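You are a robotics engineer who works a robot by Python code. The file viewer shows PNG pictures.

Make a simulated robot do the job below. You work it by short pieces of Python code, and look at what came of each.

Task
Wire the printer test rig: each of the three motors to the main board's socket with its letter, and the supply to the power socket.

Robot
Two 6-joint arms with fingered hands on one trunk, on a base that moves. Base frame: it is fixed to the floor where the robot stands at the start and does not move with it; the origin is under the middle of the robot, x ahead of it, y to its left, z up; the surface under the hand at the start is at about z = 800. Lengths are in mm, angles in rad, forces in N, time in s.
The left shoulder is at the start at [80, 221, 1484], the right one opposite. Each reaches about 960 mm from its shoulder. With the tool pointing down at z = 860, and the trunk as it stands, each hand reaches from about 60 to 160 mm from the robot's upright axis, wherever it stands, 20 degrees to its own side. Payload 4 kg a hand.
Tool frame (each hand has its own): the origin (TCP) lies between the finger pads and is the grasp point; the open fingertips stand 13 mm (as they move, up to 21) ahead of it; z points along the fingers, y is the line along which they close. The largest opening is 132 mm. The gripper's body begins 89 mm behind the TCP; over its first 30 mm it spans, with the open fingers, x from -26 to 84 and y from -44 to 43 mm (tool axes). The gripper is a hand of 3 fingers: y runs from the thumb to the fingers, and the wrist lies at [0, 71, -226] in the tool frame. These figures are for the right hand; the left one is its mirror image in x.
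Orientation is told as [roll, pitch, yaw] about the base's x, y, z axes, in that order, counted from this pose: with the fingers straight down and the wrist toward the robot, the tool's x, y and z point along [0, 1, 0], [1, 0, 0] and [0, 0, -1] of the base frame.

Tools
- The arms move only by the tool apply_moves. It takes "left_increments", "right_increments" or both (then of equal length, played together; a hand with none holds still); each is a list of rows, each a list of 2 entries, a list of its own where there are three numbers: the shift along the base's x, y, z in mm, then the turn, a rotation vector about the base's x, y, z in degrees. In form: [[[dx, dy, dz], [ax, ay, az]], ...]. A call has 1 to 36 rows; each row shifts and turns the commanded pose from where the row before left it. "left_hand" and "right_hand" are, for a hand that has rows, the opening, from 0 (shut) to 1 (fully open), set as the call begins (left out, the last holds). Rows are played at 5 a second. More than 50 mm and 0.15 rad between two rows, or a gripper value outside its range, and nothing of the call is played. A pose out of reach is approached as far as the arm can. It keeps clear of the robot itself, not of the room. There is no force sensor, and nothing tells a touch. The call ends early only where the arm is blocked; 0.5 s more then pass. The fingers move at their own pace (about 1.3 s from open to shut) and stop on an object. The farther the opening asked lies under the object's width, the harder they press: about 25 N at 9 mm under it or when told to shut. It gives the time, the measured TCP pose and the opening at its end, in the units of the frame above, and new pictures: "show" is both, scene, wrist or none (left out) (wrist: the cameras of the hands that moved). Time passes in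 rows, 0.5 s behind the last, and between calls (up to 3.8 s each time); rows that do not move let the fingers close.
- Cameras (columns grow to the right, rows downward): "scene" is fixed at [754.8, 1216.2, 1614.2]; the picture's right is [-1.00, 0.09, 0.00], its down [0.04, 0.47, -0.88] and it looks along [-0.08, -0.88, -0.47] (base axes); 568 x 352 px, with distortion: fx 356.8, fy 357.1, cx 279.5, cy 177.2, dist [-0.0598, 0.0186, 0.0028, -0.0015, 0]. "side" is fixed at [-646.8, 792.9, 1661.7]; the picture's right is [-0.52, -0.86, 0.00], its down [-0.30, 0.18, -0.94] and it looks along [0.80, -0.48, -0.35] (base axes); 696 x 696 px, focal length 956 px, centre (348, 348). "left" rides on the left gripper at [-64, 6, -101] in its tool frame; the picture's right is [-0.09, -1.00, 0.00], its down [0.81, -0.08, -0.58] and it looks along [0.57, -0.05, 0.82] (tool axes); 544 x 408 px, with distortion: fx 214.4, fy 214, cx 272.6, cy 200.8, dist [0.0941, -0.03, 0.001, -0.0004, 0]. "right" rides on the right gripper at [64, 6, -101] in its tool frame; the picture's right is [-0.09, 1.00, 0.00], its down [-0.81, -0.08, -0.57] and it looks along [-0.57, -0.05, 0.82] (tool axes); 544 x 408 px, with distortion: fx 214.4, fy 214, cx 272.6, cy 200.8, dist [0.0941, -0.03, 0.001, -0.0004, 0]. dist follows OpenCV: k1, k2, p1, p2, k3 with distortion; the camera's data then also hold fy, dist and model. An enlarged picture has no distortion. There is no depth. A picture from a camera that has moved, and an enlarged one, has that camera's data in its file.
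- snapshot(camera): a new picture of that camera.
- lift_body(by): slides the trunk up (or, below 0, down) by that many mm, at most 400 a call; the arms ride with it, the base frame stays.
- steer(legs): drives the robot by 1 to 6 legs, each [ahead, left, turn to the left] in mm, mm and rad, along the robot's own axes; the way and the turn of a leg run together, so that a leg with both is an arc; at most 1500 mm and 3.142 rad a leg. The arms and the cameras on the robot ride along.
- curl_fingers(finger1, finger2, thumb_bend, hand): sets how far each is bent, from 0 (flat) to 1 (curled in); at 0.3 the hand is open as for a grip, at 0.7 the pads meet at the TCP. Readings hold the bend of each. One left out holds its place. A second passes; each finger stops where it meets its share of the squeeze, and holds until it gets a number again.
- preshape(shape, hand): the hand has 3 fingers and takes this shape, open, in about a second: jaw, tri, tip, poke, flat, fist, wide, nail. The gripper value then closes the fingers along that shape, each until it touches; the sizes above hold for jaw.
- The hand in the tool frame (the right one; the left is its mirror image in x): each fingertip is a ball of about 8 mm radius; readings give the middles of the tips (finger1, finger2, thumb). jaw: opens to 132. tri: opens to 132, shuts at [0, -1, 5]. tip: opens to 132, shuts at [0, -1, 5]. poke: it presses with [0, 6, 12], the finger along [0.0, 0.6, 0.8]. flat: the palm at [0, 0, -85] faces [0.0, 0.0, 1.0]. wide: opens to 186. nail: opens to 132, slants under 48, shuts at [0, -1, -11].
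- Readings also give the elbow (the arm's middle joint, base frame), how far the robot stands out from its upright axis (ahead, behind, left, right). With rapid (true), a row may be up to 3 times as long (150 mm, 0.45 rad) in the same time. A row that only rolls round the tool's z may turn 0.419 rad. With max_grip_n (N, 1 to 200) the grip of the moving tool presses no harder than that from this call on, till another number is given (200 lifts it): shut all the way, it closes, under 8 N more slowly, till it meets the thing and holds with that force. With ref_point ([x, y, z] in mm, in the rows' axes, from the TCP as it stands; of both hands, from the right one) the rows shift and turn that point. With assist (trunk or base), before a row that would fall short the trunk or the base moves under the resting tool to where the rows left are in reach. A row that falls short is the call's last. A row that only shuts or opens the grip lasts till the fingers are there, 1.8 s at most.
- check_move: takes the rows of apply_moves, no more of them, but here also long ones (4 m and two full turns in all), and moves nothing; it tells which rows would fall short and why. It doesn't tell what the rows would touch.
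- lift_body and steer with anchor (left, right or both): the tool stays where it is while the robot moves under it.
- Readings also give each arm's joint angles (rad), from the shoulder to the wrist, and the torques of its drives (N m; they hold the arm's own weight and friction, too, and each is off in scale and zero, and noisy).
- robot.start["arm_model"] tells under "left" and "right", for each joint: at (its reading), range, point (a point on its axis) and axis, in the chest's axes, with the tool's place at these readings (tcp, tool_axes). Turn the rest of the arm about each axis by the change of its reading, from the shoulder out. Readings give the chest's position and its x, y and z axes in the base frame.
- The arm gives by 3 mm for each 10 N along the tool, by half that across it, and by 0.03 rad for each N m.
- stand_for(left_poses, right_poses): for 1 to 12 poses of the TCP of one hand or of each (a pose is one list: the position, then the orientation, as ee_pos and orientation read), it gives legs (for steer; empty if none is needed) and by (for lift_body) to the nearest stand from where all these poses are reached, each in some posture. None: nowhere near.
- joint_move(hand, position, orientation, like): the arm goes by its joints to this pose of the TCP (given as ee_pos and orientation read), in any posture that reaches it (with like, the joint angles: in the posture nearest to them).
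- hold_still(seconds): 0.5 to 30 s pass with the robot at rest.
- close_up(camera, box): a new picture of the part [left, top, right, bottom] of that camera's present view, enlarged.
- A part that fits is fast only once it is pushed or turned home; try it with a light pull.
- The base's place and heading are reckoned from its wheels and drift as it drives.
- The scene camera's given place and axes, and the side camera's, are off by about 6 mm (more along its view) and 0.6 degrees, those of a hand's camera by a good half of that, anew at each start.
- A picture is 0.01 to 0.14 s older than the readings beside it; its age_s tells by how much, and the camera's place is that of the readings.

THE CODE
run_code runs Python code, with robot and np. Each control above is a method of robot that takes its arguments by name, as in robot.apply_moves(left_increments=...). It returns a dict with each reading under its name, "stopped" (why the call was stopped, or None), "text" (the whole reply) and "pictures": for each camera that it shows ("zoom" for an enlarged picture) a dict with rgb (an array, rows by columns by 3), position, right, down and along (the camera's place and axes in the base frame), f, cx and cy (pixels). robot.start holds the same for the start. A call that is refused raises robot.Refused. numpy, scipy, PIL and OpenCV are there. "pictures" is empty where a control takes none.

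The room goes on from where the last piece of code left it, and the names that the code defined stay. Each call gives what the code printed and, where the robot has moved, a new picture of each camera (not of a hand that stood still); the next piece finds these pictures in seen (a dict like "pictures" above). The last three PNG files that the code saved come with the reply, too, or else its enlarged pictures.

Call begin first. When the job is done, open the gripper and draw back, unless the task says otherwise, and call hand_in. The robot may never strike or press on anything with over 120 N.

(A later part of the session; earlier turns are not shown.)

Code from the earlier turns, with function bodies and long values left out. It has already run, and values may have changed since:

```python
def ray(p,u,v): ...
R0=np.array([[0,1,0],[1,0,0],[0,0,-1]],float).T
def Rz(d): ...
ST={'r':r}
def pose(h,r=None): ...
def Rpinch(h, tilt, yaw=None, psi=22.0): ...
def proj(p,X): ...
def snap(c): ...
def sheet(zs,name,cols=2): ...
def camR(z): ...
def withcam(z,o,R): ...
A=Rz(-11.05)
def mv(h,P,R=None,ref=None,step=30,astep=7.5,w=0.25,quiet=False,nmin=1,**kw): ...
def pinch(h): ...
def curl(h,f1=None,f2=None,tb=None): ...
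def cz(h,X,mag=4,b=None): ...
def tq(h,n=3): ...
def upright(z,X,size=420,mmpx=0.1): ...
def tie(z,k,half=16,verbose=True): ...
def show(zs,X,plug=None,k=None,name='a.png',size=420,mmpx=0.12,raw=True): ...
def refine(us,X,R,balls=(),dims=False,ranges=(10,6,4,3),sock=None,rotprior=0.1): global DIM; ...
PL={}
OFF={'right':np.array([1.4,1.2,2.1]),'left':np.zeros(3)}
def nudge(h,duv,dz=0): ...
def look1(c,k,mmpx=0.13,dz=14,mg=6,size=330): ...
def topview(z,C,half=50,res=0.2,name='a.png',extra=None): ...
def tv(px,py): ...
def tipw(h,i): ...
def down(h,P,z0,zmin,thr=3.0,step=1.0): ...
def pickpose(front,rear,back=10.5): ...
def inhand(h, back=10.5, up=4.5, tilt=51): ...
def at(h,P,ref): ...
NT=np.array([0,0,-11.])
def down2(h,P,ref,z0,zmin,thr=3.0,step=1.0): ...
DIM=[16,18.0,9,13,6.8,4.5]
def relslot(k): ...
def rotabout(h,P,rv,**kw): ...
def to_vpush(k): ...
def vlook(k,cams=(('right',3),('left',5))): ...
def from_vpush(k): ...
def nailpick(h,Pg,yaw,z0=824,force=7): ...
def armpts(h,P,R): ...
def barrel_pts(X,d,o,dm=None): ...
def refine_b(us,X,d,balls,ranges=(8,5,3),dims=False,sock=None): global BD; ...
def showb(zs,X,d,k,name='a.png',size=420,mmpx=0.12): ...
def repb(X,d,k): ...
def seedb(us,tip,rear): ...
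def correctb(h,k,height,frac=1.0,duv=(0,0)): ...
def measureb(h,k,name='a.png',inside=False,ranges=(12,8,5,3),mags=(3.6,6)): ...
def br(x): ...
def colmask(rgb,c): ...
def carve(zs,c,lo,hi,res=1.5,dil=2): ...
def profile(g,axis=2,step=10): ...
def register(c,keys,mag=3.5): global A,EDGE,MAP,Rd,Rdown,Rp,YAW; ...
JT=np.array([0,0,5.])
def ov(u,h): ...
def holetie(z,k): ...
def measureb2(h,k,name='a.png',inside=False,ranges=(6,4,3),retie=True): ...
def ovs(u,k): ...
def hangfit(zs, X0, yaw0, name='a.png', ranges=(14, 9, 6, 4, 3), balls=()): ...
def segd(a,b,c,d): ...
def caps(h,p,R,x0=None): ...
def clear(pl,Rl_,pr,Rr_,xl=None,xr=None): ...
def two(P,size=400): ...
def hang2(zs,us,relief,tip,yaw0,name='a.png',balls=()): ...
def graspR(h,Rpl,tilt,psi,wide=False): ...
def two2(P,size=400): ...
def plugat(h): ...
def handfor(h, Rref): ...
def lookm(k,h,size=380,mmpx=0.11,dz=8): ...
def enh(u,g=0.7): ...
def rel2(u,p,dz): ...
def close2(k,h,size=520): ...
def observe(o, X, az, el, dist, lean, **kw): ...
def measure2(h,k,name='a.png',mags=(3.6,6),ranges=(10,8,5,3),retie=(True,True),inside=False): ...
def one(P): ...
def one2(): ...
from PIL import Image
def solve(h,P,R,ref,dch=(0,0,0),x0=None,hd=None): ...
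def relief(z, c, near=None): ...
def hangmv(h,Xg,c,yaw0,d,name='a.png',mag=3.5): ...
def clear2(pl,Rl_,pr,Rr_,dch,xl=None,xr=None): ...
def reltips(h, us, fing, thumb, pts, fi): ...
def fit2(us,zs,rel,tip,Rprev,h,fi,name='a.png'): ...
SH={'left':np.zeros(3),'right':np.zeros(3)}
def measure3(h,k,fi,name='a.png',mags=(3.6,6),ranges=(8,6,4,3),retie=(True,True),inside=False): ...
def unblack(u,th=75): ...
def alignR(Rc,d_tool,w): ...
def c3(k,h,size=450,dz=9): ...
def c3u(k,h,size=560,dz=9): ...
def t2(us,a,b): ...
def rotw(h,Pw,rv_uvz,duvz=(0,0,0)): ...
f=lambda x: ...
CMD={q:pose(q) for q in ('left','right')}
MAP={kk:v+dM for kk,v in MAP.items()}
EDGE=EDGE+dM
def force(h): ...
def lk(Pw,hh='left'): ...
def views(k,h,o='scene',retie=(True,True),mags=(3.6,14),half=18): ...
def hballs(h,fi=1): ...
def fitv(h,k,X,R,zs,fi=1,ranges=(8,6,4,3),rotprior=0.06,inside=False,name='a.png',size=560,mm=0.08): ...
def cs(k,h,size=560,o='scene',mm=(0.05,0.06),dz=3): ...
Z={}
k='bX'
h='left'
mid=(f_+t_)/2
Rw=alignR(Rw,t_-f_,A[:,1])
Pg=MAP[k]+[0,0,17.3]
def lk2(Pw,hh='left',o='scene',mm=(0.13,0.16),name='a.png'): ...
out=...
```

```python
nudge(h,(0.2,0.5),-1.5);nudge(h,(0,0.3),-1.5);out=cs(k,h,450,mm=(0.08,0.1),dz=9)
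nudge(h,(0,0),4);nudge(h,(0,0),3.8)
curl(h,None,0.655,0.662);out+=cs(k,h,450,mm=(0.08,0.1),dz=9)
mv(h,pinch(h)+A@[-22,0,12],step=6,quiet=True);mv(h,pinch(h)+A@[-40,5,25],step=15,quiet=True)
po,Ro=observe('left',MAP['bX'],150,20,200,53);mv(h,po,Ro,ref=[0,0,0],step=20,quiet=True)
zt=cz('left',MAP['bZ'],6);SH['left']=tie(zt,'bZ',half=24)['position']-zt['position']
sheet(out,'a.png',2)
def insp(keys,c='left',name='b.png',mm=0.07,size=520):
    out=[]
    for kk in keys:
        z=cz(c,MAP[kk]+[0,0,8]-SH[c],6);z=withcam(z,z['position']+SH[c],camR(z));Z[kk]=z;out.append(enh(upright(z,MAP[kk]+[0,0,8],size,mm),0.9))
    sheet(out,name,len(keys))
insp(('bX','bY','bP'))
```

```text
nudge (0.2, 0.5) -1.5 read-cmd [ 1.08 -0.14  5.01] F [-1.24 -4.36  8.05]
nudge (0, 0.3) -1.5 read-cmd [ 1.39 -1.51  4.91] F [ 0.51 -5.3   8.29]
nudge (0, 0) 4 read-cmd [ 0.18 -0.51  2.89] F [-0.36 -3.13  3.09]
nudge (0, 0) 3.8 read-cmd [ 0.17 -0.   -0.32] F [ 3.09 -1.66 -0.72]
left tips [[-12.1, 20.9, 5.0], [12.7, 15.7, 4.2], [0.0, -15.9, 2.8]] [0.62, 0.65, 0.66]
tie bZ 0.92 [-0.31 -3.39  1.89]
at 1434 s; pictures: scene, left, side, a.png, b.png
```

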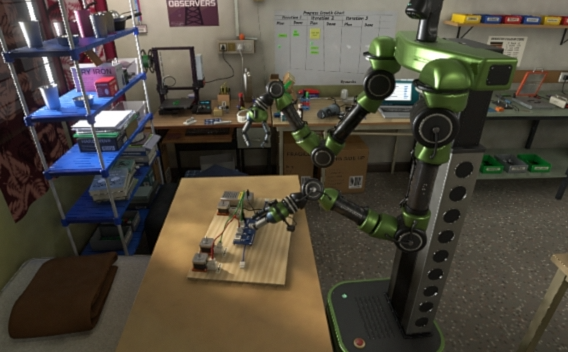

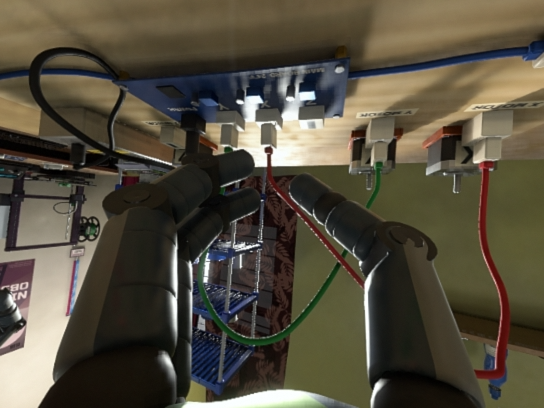

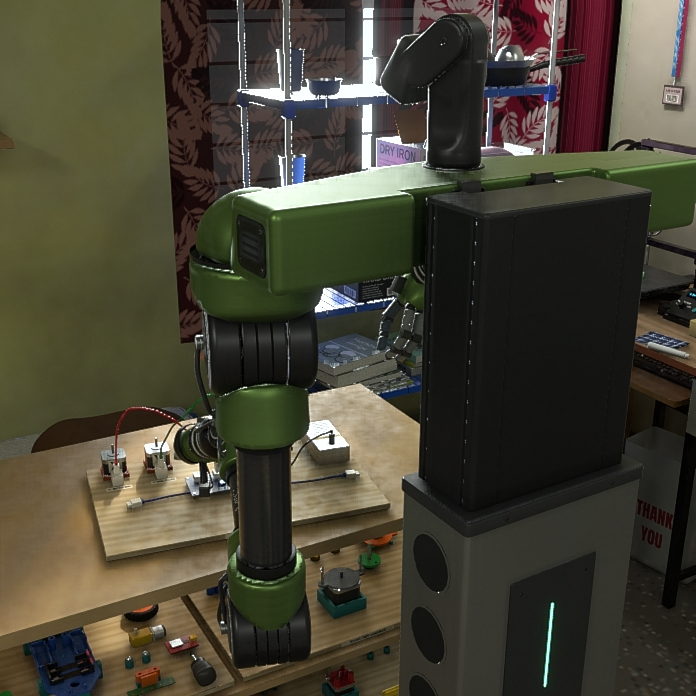

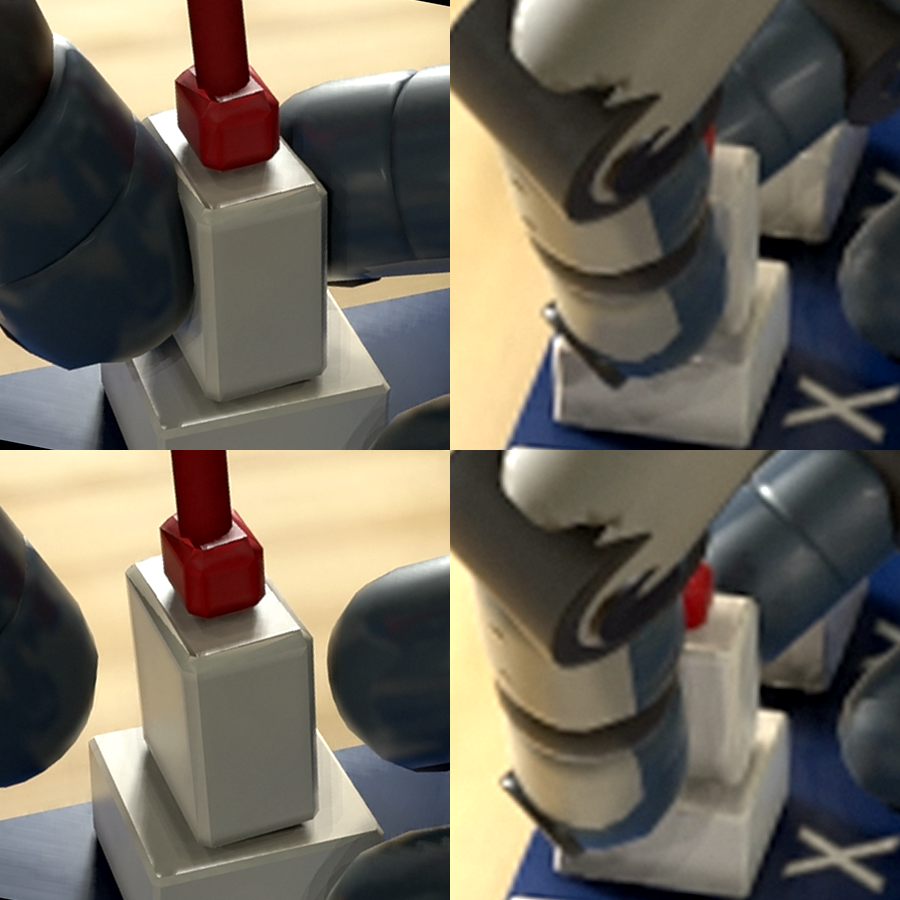

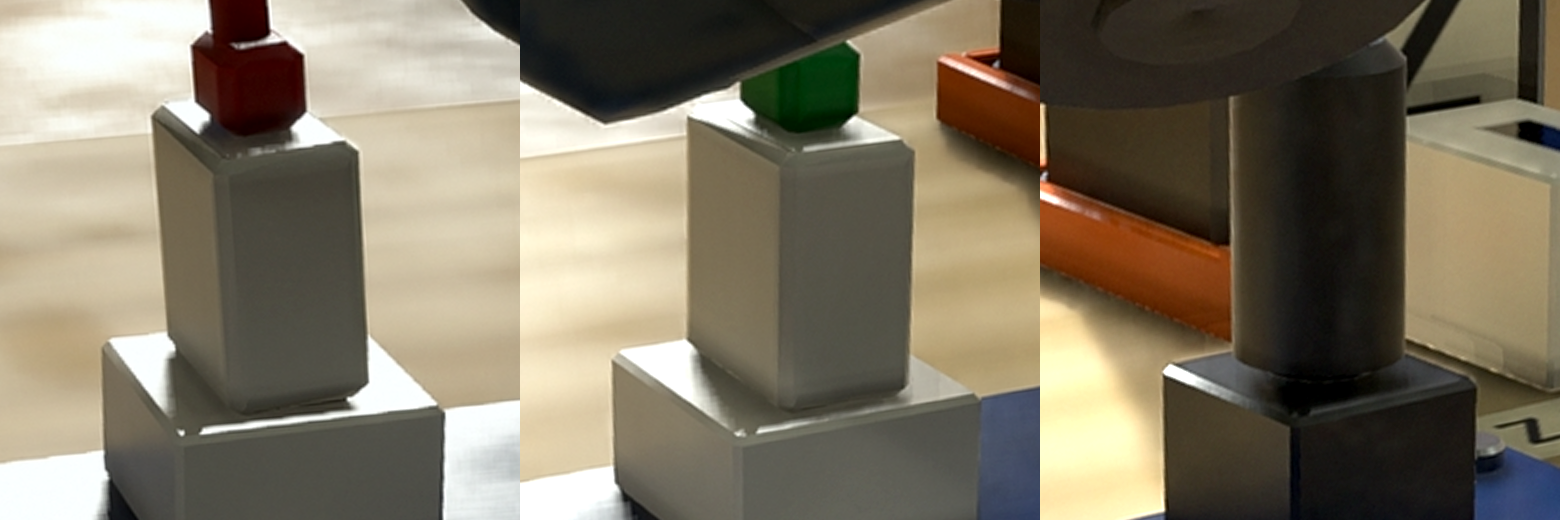

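```python
print(NT)
zs=[cz('left',MAP['bZ']+A@[-35,25,-18],4),cz('left',MAP['bP']+A@[-45,-15,-18],4),cz('right',MAP['bP']+A@[-40,-25,-18],5),cz('scene',MAP['bZ']+A@[-30,30,-18],12)]
sheet([enh(upright(z,P,560,0.16),0.7) for z,P in zip(zs,(MAP['bZ']+A@[-35,25,-18],MAP['bP']+A@[-45,-15,-18],MAP['bP']+A@[-40,-25,-18],MAP['bZ']+A@[-30,30,-18]))],'a.png',2)
```

```text
[  0.   0. -11.]
at 1434 s; pictures: a.png
```

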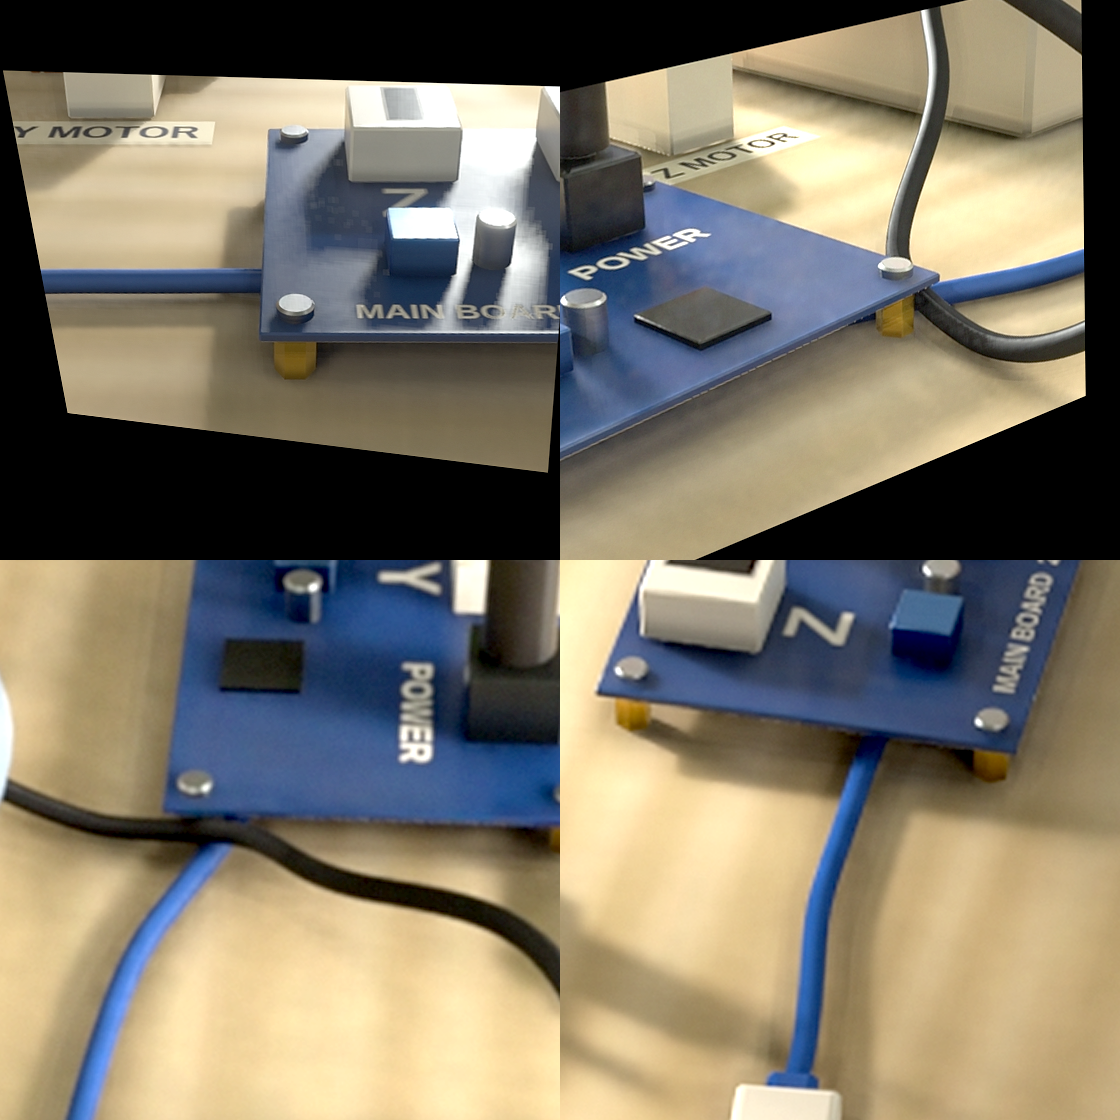

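```python
mv('left',[690,330,960],Rpinch('left',-35,70,0),ref=JT,step=25,quiet=True)
mv('left',[660,560,990],Rpinch('left',-25,60,0),ref=JT,step=30,quiet=True)
h='right';OFF[h]=np.zeros(3)
r=robot.preshape(shape='nail',hand=h);ST['r']=r
Rn=Rz(-8)@Rz(180)@R0
mv(h,[690,100,985],Rpinch('right',-12,-8,0),ref=NT,step=30,quiet=True,grip=0.22)
mv(h,[725,320,930],Rn,ref=NT,step=25,quiet=True)
mv(h,[785,338,865],Rn,ref=NT,step=15);robot.hold_still(seconds=0.5)
Cb=np.array([794,338,822.3]); z=cz(h,Cb,2.5); topview(z,Cb,40,0.14); print(ST['r']['right_fingertips'],ST['r']['right_opening'])
```

```text
right pinch [783.68 331.99 848.95] read-cmd [-1.9 -0.3 -1.4] q [-0.752, 0.798, 0.0, 0.942, -0.543, -1.295, -2.224]
[[11.8, 22.0, -10.1], [-12.2, 21.8, -11.3], [0.1, -23.1, -11.4]] 28.4
at 1448 s; pictures: scene, right, left, side, a.png
```

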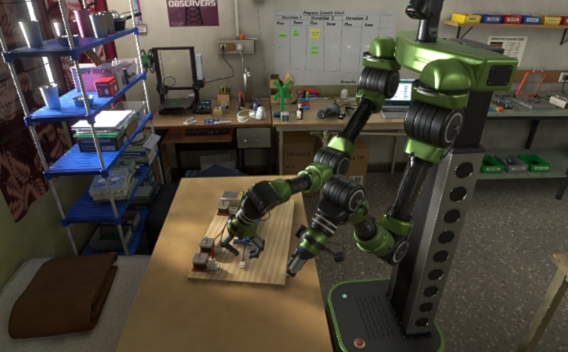

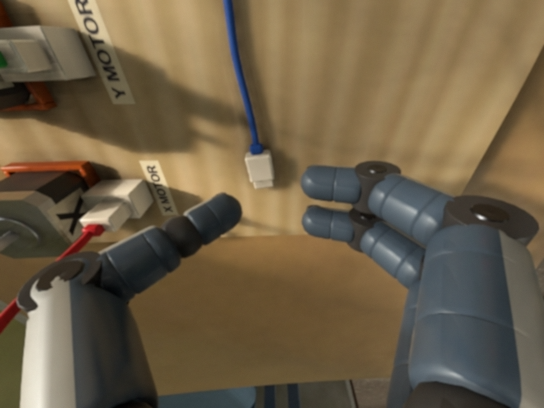

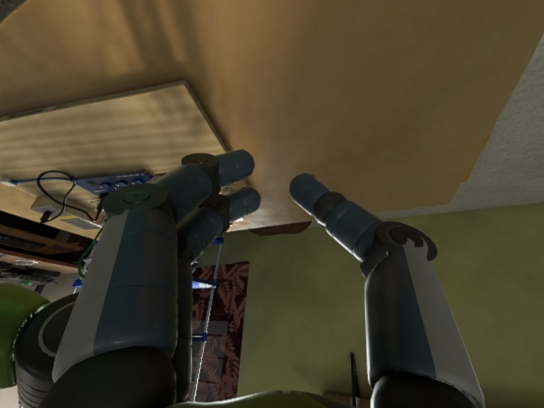

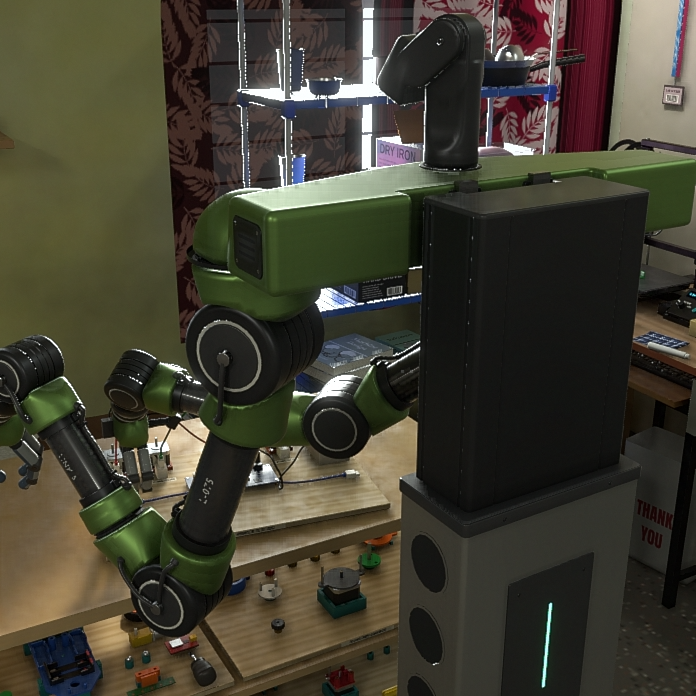

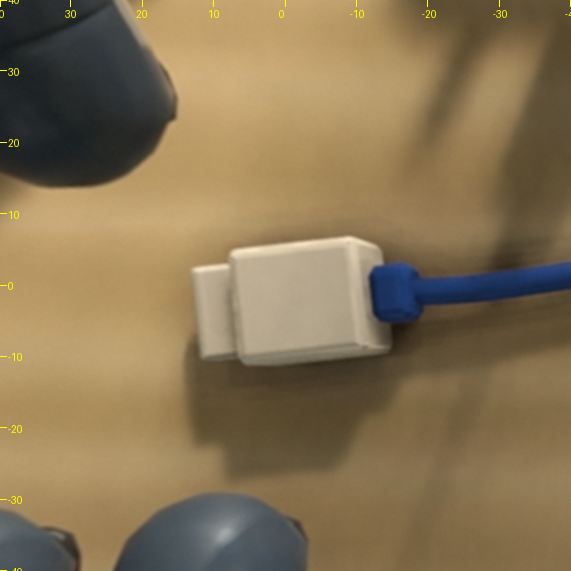

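```python
Pg,d=pickpose((236,307),(356,294));yw=np.degrees(np.arctan2(-d[1],-d[0]))-90;print(Pg,d,yw)
nailpick(h,Pg,yw,z0=825,force=7)
sheet([cz(h,Pg+[0,0,15],3),cz('scene',Pg+[0,0,15],10)],'a.png')
```

```text
[791.39 334.87 822.3 ] [-0.09 -1.    0.  ] -4.9900947437131435
z 824.0 F [-0.65 -0.11 -0.15]
z 823.0 F [-0.52 -0.47 -1.  ]
z 822.0 F [-0.83 -0.29 -0.05]
z 821.0 F [-0.79 -0.89  1.16]
z 820.0 F [-0.17 -1.02  0.78]
z 819.0 F [ 0.14 -1.5   2.17]
z 818.0 F [-0.63 -2.42  6.79]
[[12.0, 11.7, -10.8], [-12.0, 12.3, -11.1], [-0.2, -16.8, -12.7]] 12.6
at 1456 s; pictures: scene, right, side, a.png
```

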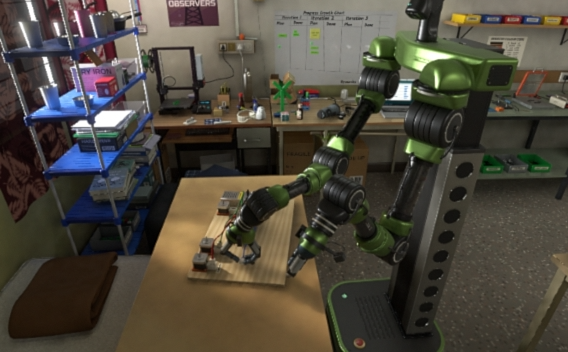

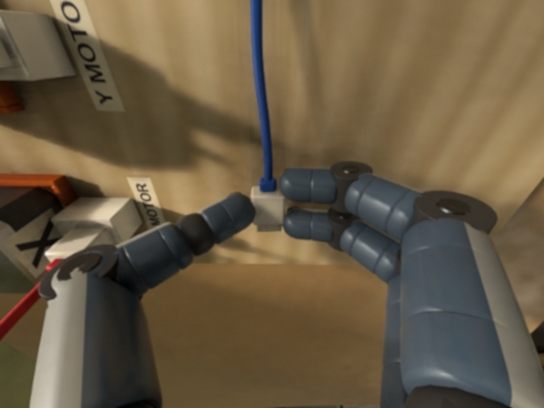

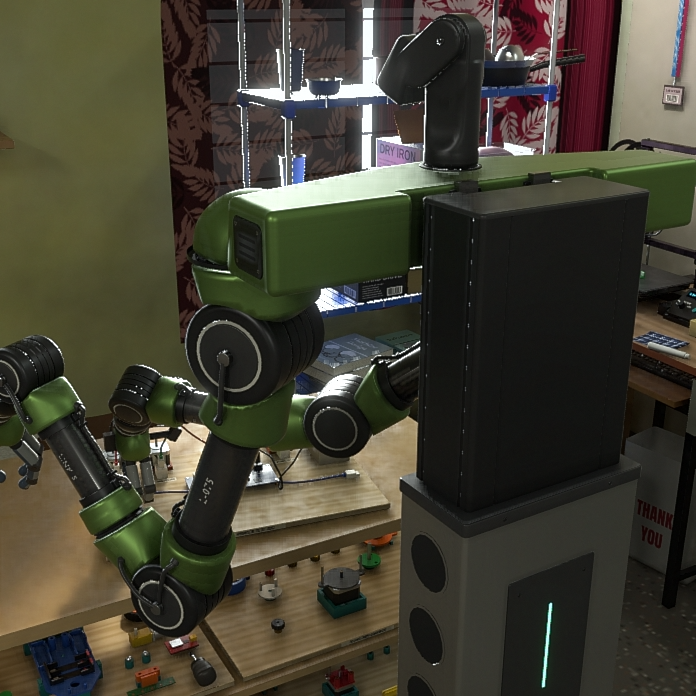

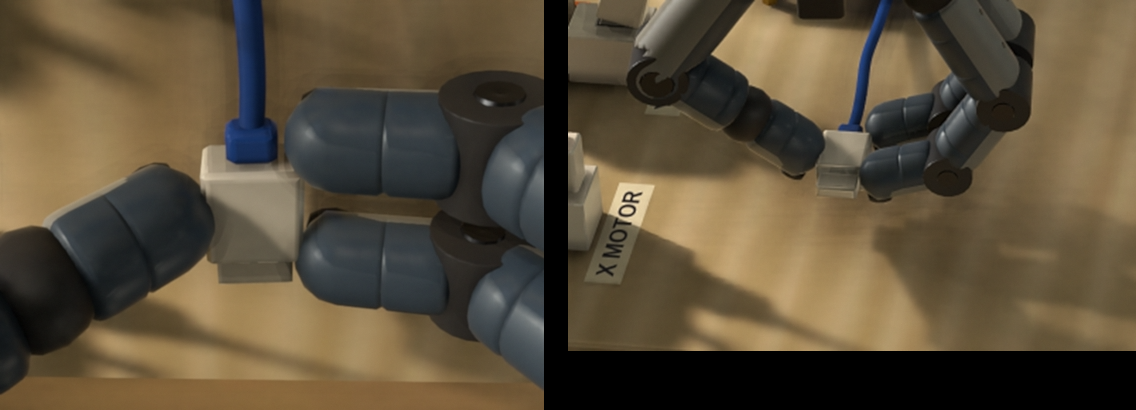

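```python
mv(h,[791,335,829],ref=NT,step=5,quiet=True);PL['t0']=tq(h,2);out=[]
Rn=CMD[h][1]
for P,yw in (([750,336,829],0),([710,333,829],5),([675,325,829],5)):
    mv(h,P,Rz(yw)@Rz(180)@R0,ref=NT,step=6,astep=2,quiet=True);F=force(h);print(P,F)
    out.append(cz('side',np.array([735,150,820.]),4)['rgb'][100:600]);out.append(cz(h,np.array(P,float)+[0,-45,0],1.0))
    if np.linalg.norm(F[:2])>3.5:break
sheet(out,'a.png',2);sheet([cz('scene',np.array([735,150,820.]),5)],'b.png',1)
```

```text
[750, 336, 829] [-0.51 -0.55  1.31]
[710, 333, 829] [ 0.19 -0.54  0.47]
[675, 325, 829] [ 0.04 -0.34  2.44]
at 1467 s; pictures: scene, right, side, a.png, b.png
```

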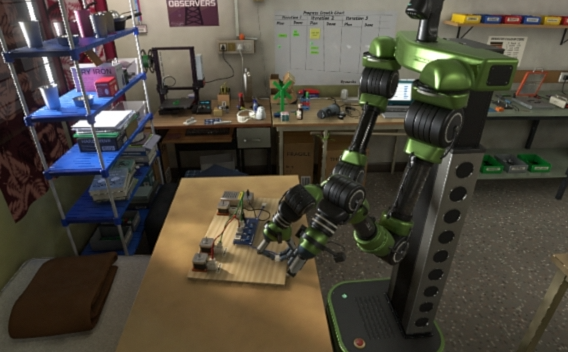

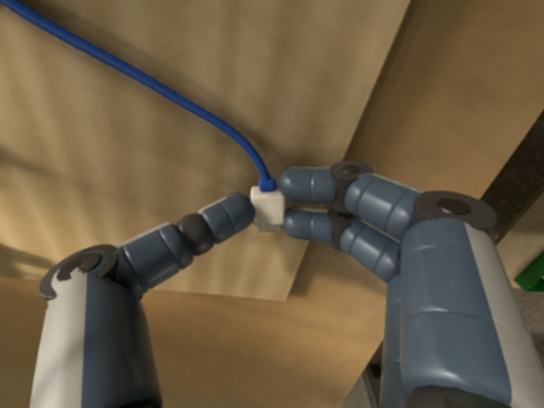

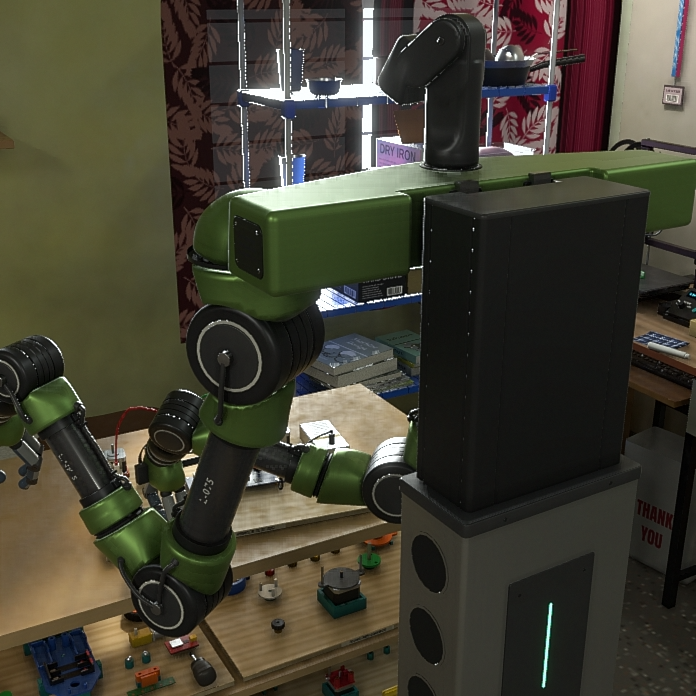

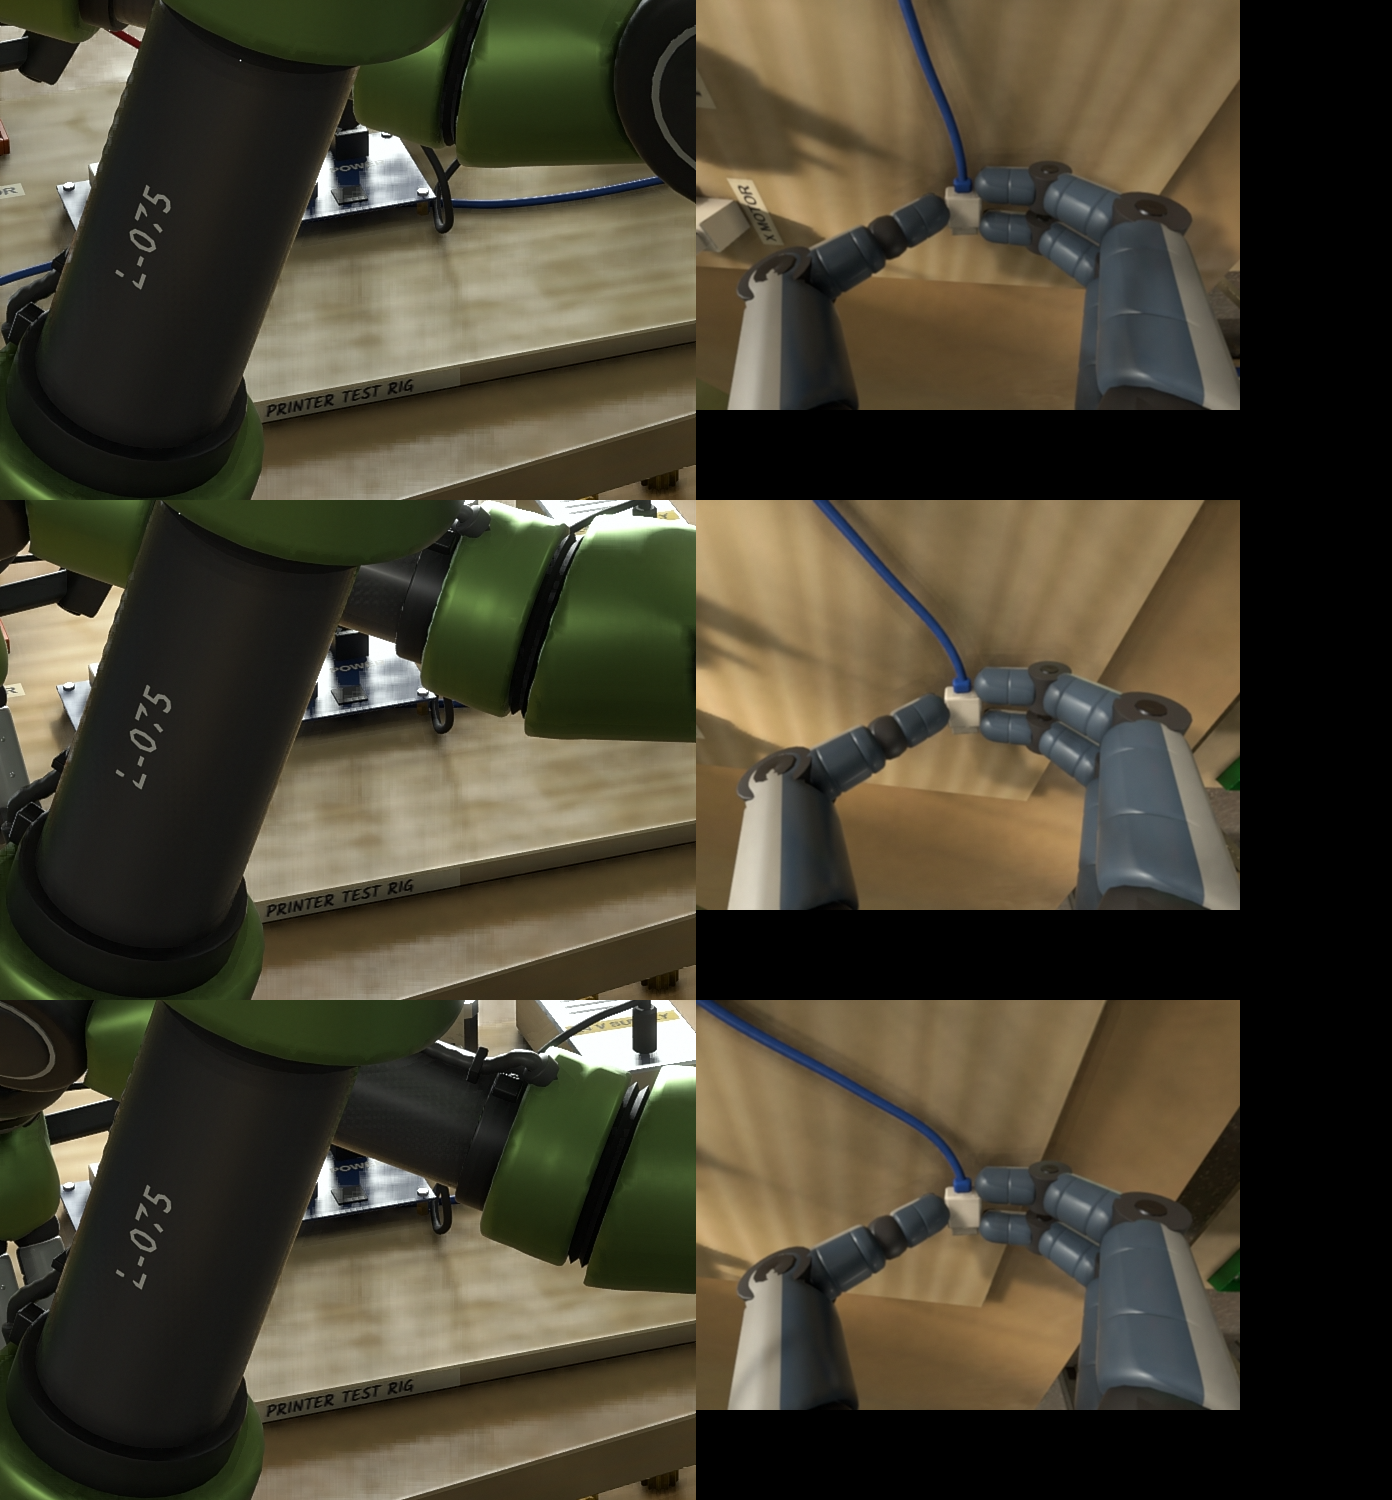

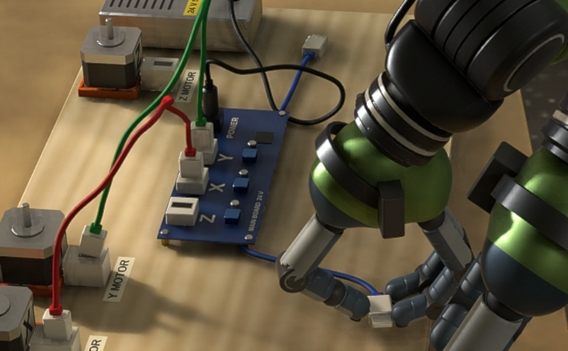

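```python
P0=robot.start['pictures'];print(P0.keys())
def crop(p,X,half,sc):
    u,v=proj(p,np.array(X,float))[0];im=Image.fromarray(p['rgb']).crop((int(u-half),int(v-half*0.7),int(u+half),int(v+half*0.7)));return np.array(im.resize((im.width*sc,im.height*sc),Image.BICUBIC))
sheet([crop(P0['scene'],[770,150,820],80,5),crop(P0['side'],[770,150,820],200,2)],'a.png',2)
Pc_=MAP['bZ']+A@[-45,25,-19]
zs=[cz('scene',Pc_,14),cz('left',Pc_,6)];sheet([enh(upright(z,Pc_,560,0.12)) for z in zs],'b.png');print(DIM)
```

```text
dict_keys(['scene', 'right', 'left', 'side'])
[16, 18.0, 9, 13, 6.8, 4.5]
at 1467 s; pictures: a.png, b.png
```

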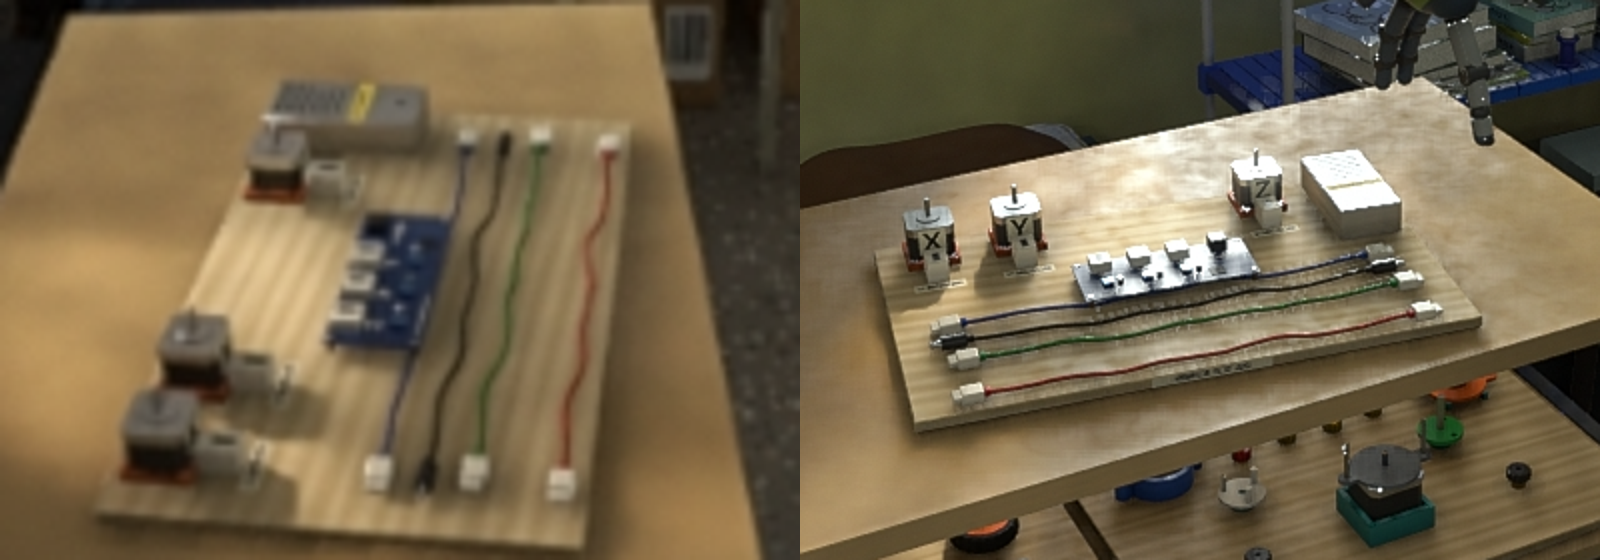

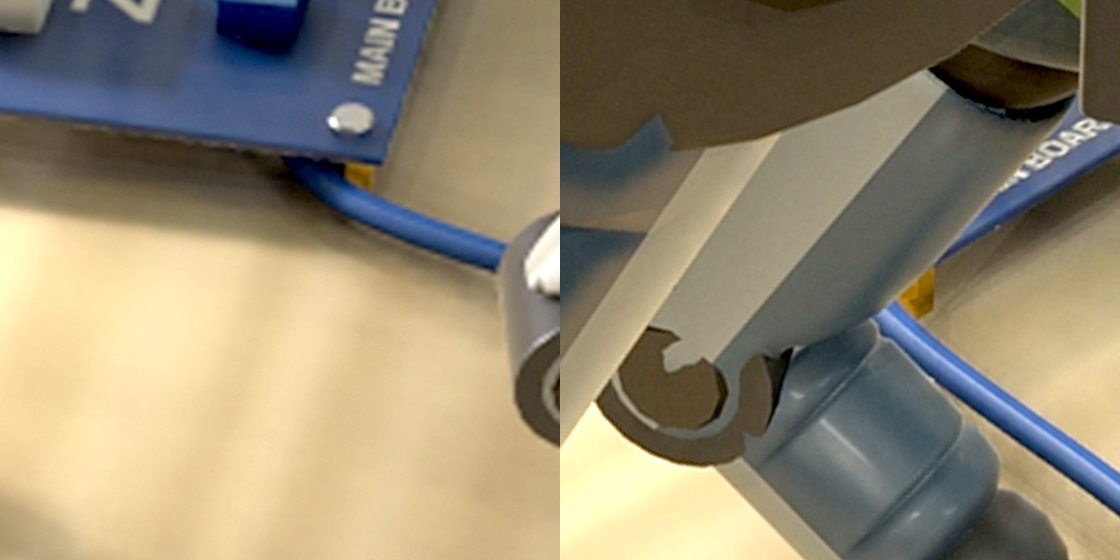

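```python
zt=cz('scene',MAP['bZ'],14);SH['scene']=tie(zt,'bZ',half=30)['position']-zt['position']
Cm=MAP['bY']+A@[-30,0,0]
z=cz('scene',Cm-SH['scene'],4.2);z=withcam(z,z['position']+SH['scene'],camR(z))
C1=np.r_[Cm[:2],816.];a=topview(z,C1,200,0.45,None)
C2=np.r_[Cm[:2],823.5];z2=cz('scene',Cm-SH['scene'],8);z2=withcam(z2,z2['position']+SH['scene'],camR(z2));b=topview(z2,C2,100,0.225,None)
sheet([a,b],'a.png',2);print({kk:(A.T@(v-Cm)).round(1) for kk,v in MAP.items()},A.T@(EDGE-Cm),A.T@(CMD['right'][0]-Cm))
```

```text
tie bZ 0.98 [ 1.87  5.29 -6.78]
{'bP': array([ 30. , -38.5,   3. ]), 'bY': array([30., -0.,  0.]), 'bX': array([30. , 36.5, -0. ]), 'bZ': array([30., 73., -0.]), 'mZ': array([  82.6, -105.3,    0. ]), 'mY': array([ 82.8, 132.9,  -0. ]), 'mX': array([ 82.9, 214.1,   0.1]), 'sup': array([  39. , -186.8,   12.6])} [-154.   -118.66 -832.61] [-124.7   159.62  -14.71]
at 1467 s; pictures: a.png
```

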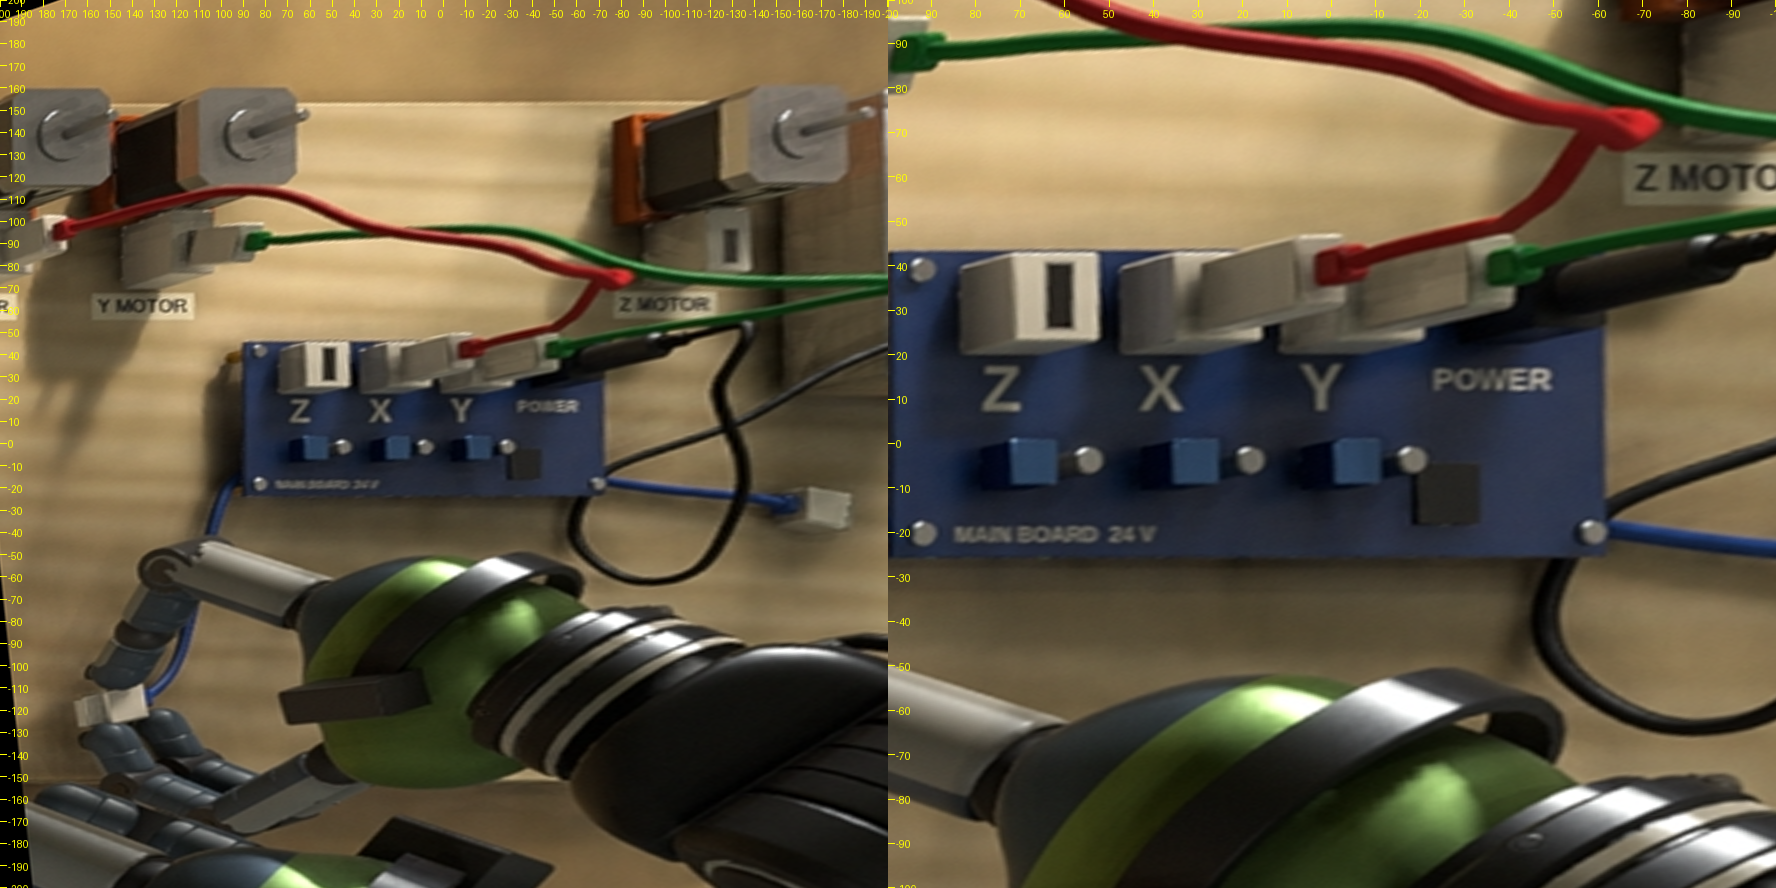

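```python
def tool_pt(hh,p,px,xplane):
    o,d=ray(p,*px);pp,Rr=pose(hh);o=Rr.T@(o-pp);d=Rr.T@d;return (o+d*(xplane-o[0])/d[0]).round(1)
pr=snap('right');pl=snap('left')
print('right nail: K2,K1 finger',tool_pt('right',pr,(349,168),21),tool_pt('right',pr,(455,207),23),'thumb',tool_pt('right',pr,(197,232),0),tool_pt('right',pr,(80,260),11))
print(ST['r']['left_fingertips'],ST['r']['left_bend'])
Image.fromarray(np.hstack([pl['rgb'],pr['rgb']])).resize((2176,816),Image.BICUBIC).save('a.png')
z=cz('scene',CMD['right'][0]+[0,0,90],4);Image.fromarray(z['rgb']).resize((1136,704),Image.BICUBIC).save('b.png')
z=cz('left',CMD['right'][0]+[0,0,60],2);Image.fromarray(z['rgb']).save('c.png')
```

```text
right nail: K2,K1 finger [ 21.   33.  -22.8] [ 23.   50.9 -53.9] thumb [ -0.  -33.4 -31.1] [ 11.  -61.9 -52.3]
[[-12.1, 20.9, 5.0], [12.7, 15.7, 4.2], [0.0, -15.9, 2.8]] [0.62, 0.65, 0.66]
at 1467 s; pictures: b.png, c.png
```

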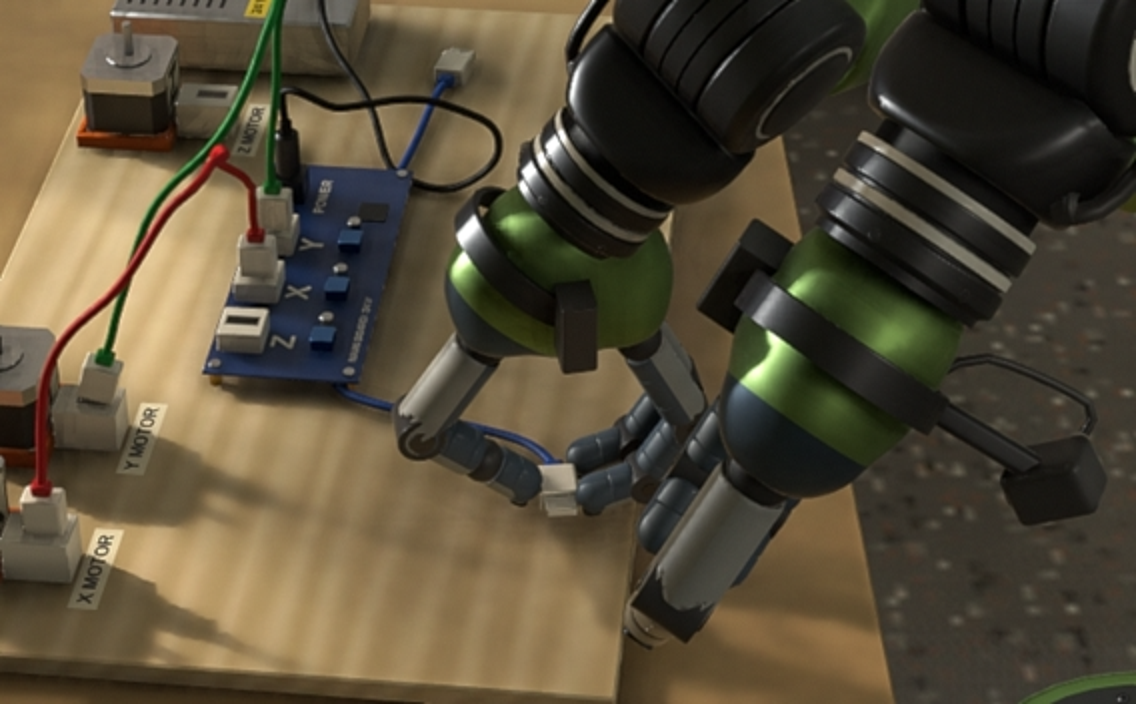

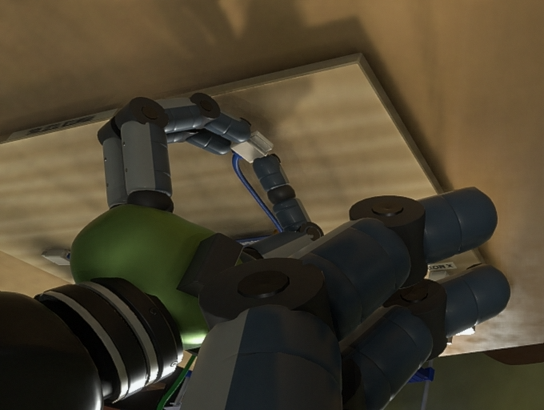

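```python
print('left: K2,K1 finger1',tool_pt('left',pl,(197,162),-21),tool_pt('left',pl,(130,200),-23),'thumb',tool_pt('left',pl,(330,205),0),tool_pt('left',pl,(402,240),-11))
# plug in the right hand
z=cz('right',CMD['right'][0]+CMD['right'][1]@NT,4)
pp,Rr=pose('right')
Rpl0=Rr@np.array([[0,-1,0],[1,0,0],[0,0,1.]]);X0=pp+Rr@[-9,-2,-9]
Xh,Rh=refine([upright(z,X0,500,0.11)],X0,Rpl0,[pp+Rr@np.array(t) for t in ST['r']['right_fingertips']],ranges=(20,14,9,6,4,3),rotprior=0.1)
print(Rr.T@(Xh-pp),Rr.T@Rh);show([z],Xh,(Xh,Rh),None,'a.png',520,0.1)
pass
```

```text
left: K2,K1 finger1 [-21.   33.  -17.1] [-23.   42.4 -49.4] thumb [  0.  -31.1 -11.4] [-11.  -46.4 -45.6]
edges [96] median res px 0.41 
[ -9.1   -2.09 -11.87] [[-0.07 -1.   -0.02]
 [ 1.   -0.07 -0.01]
 [ 0.01 -0.02  1.  ]]
at 1467 s; pictures: a.png
```

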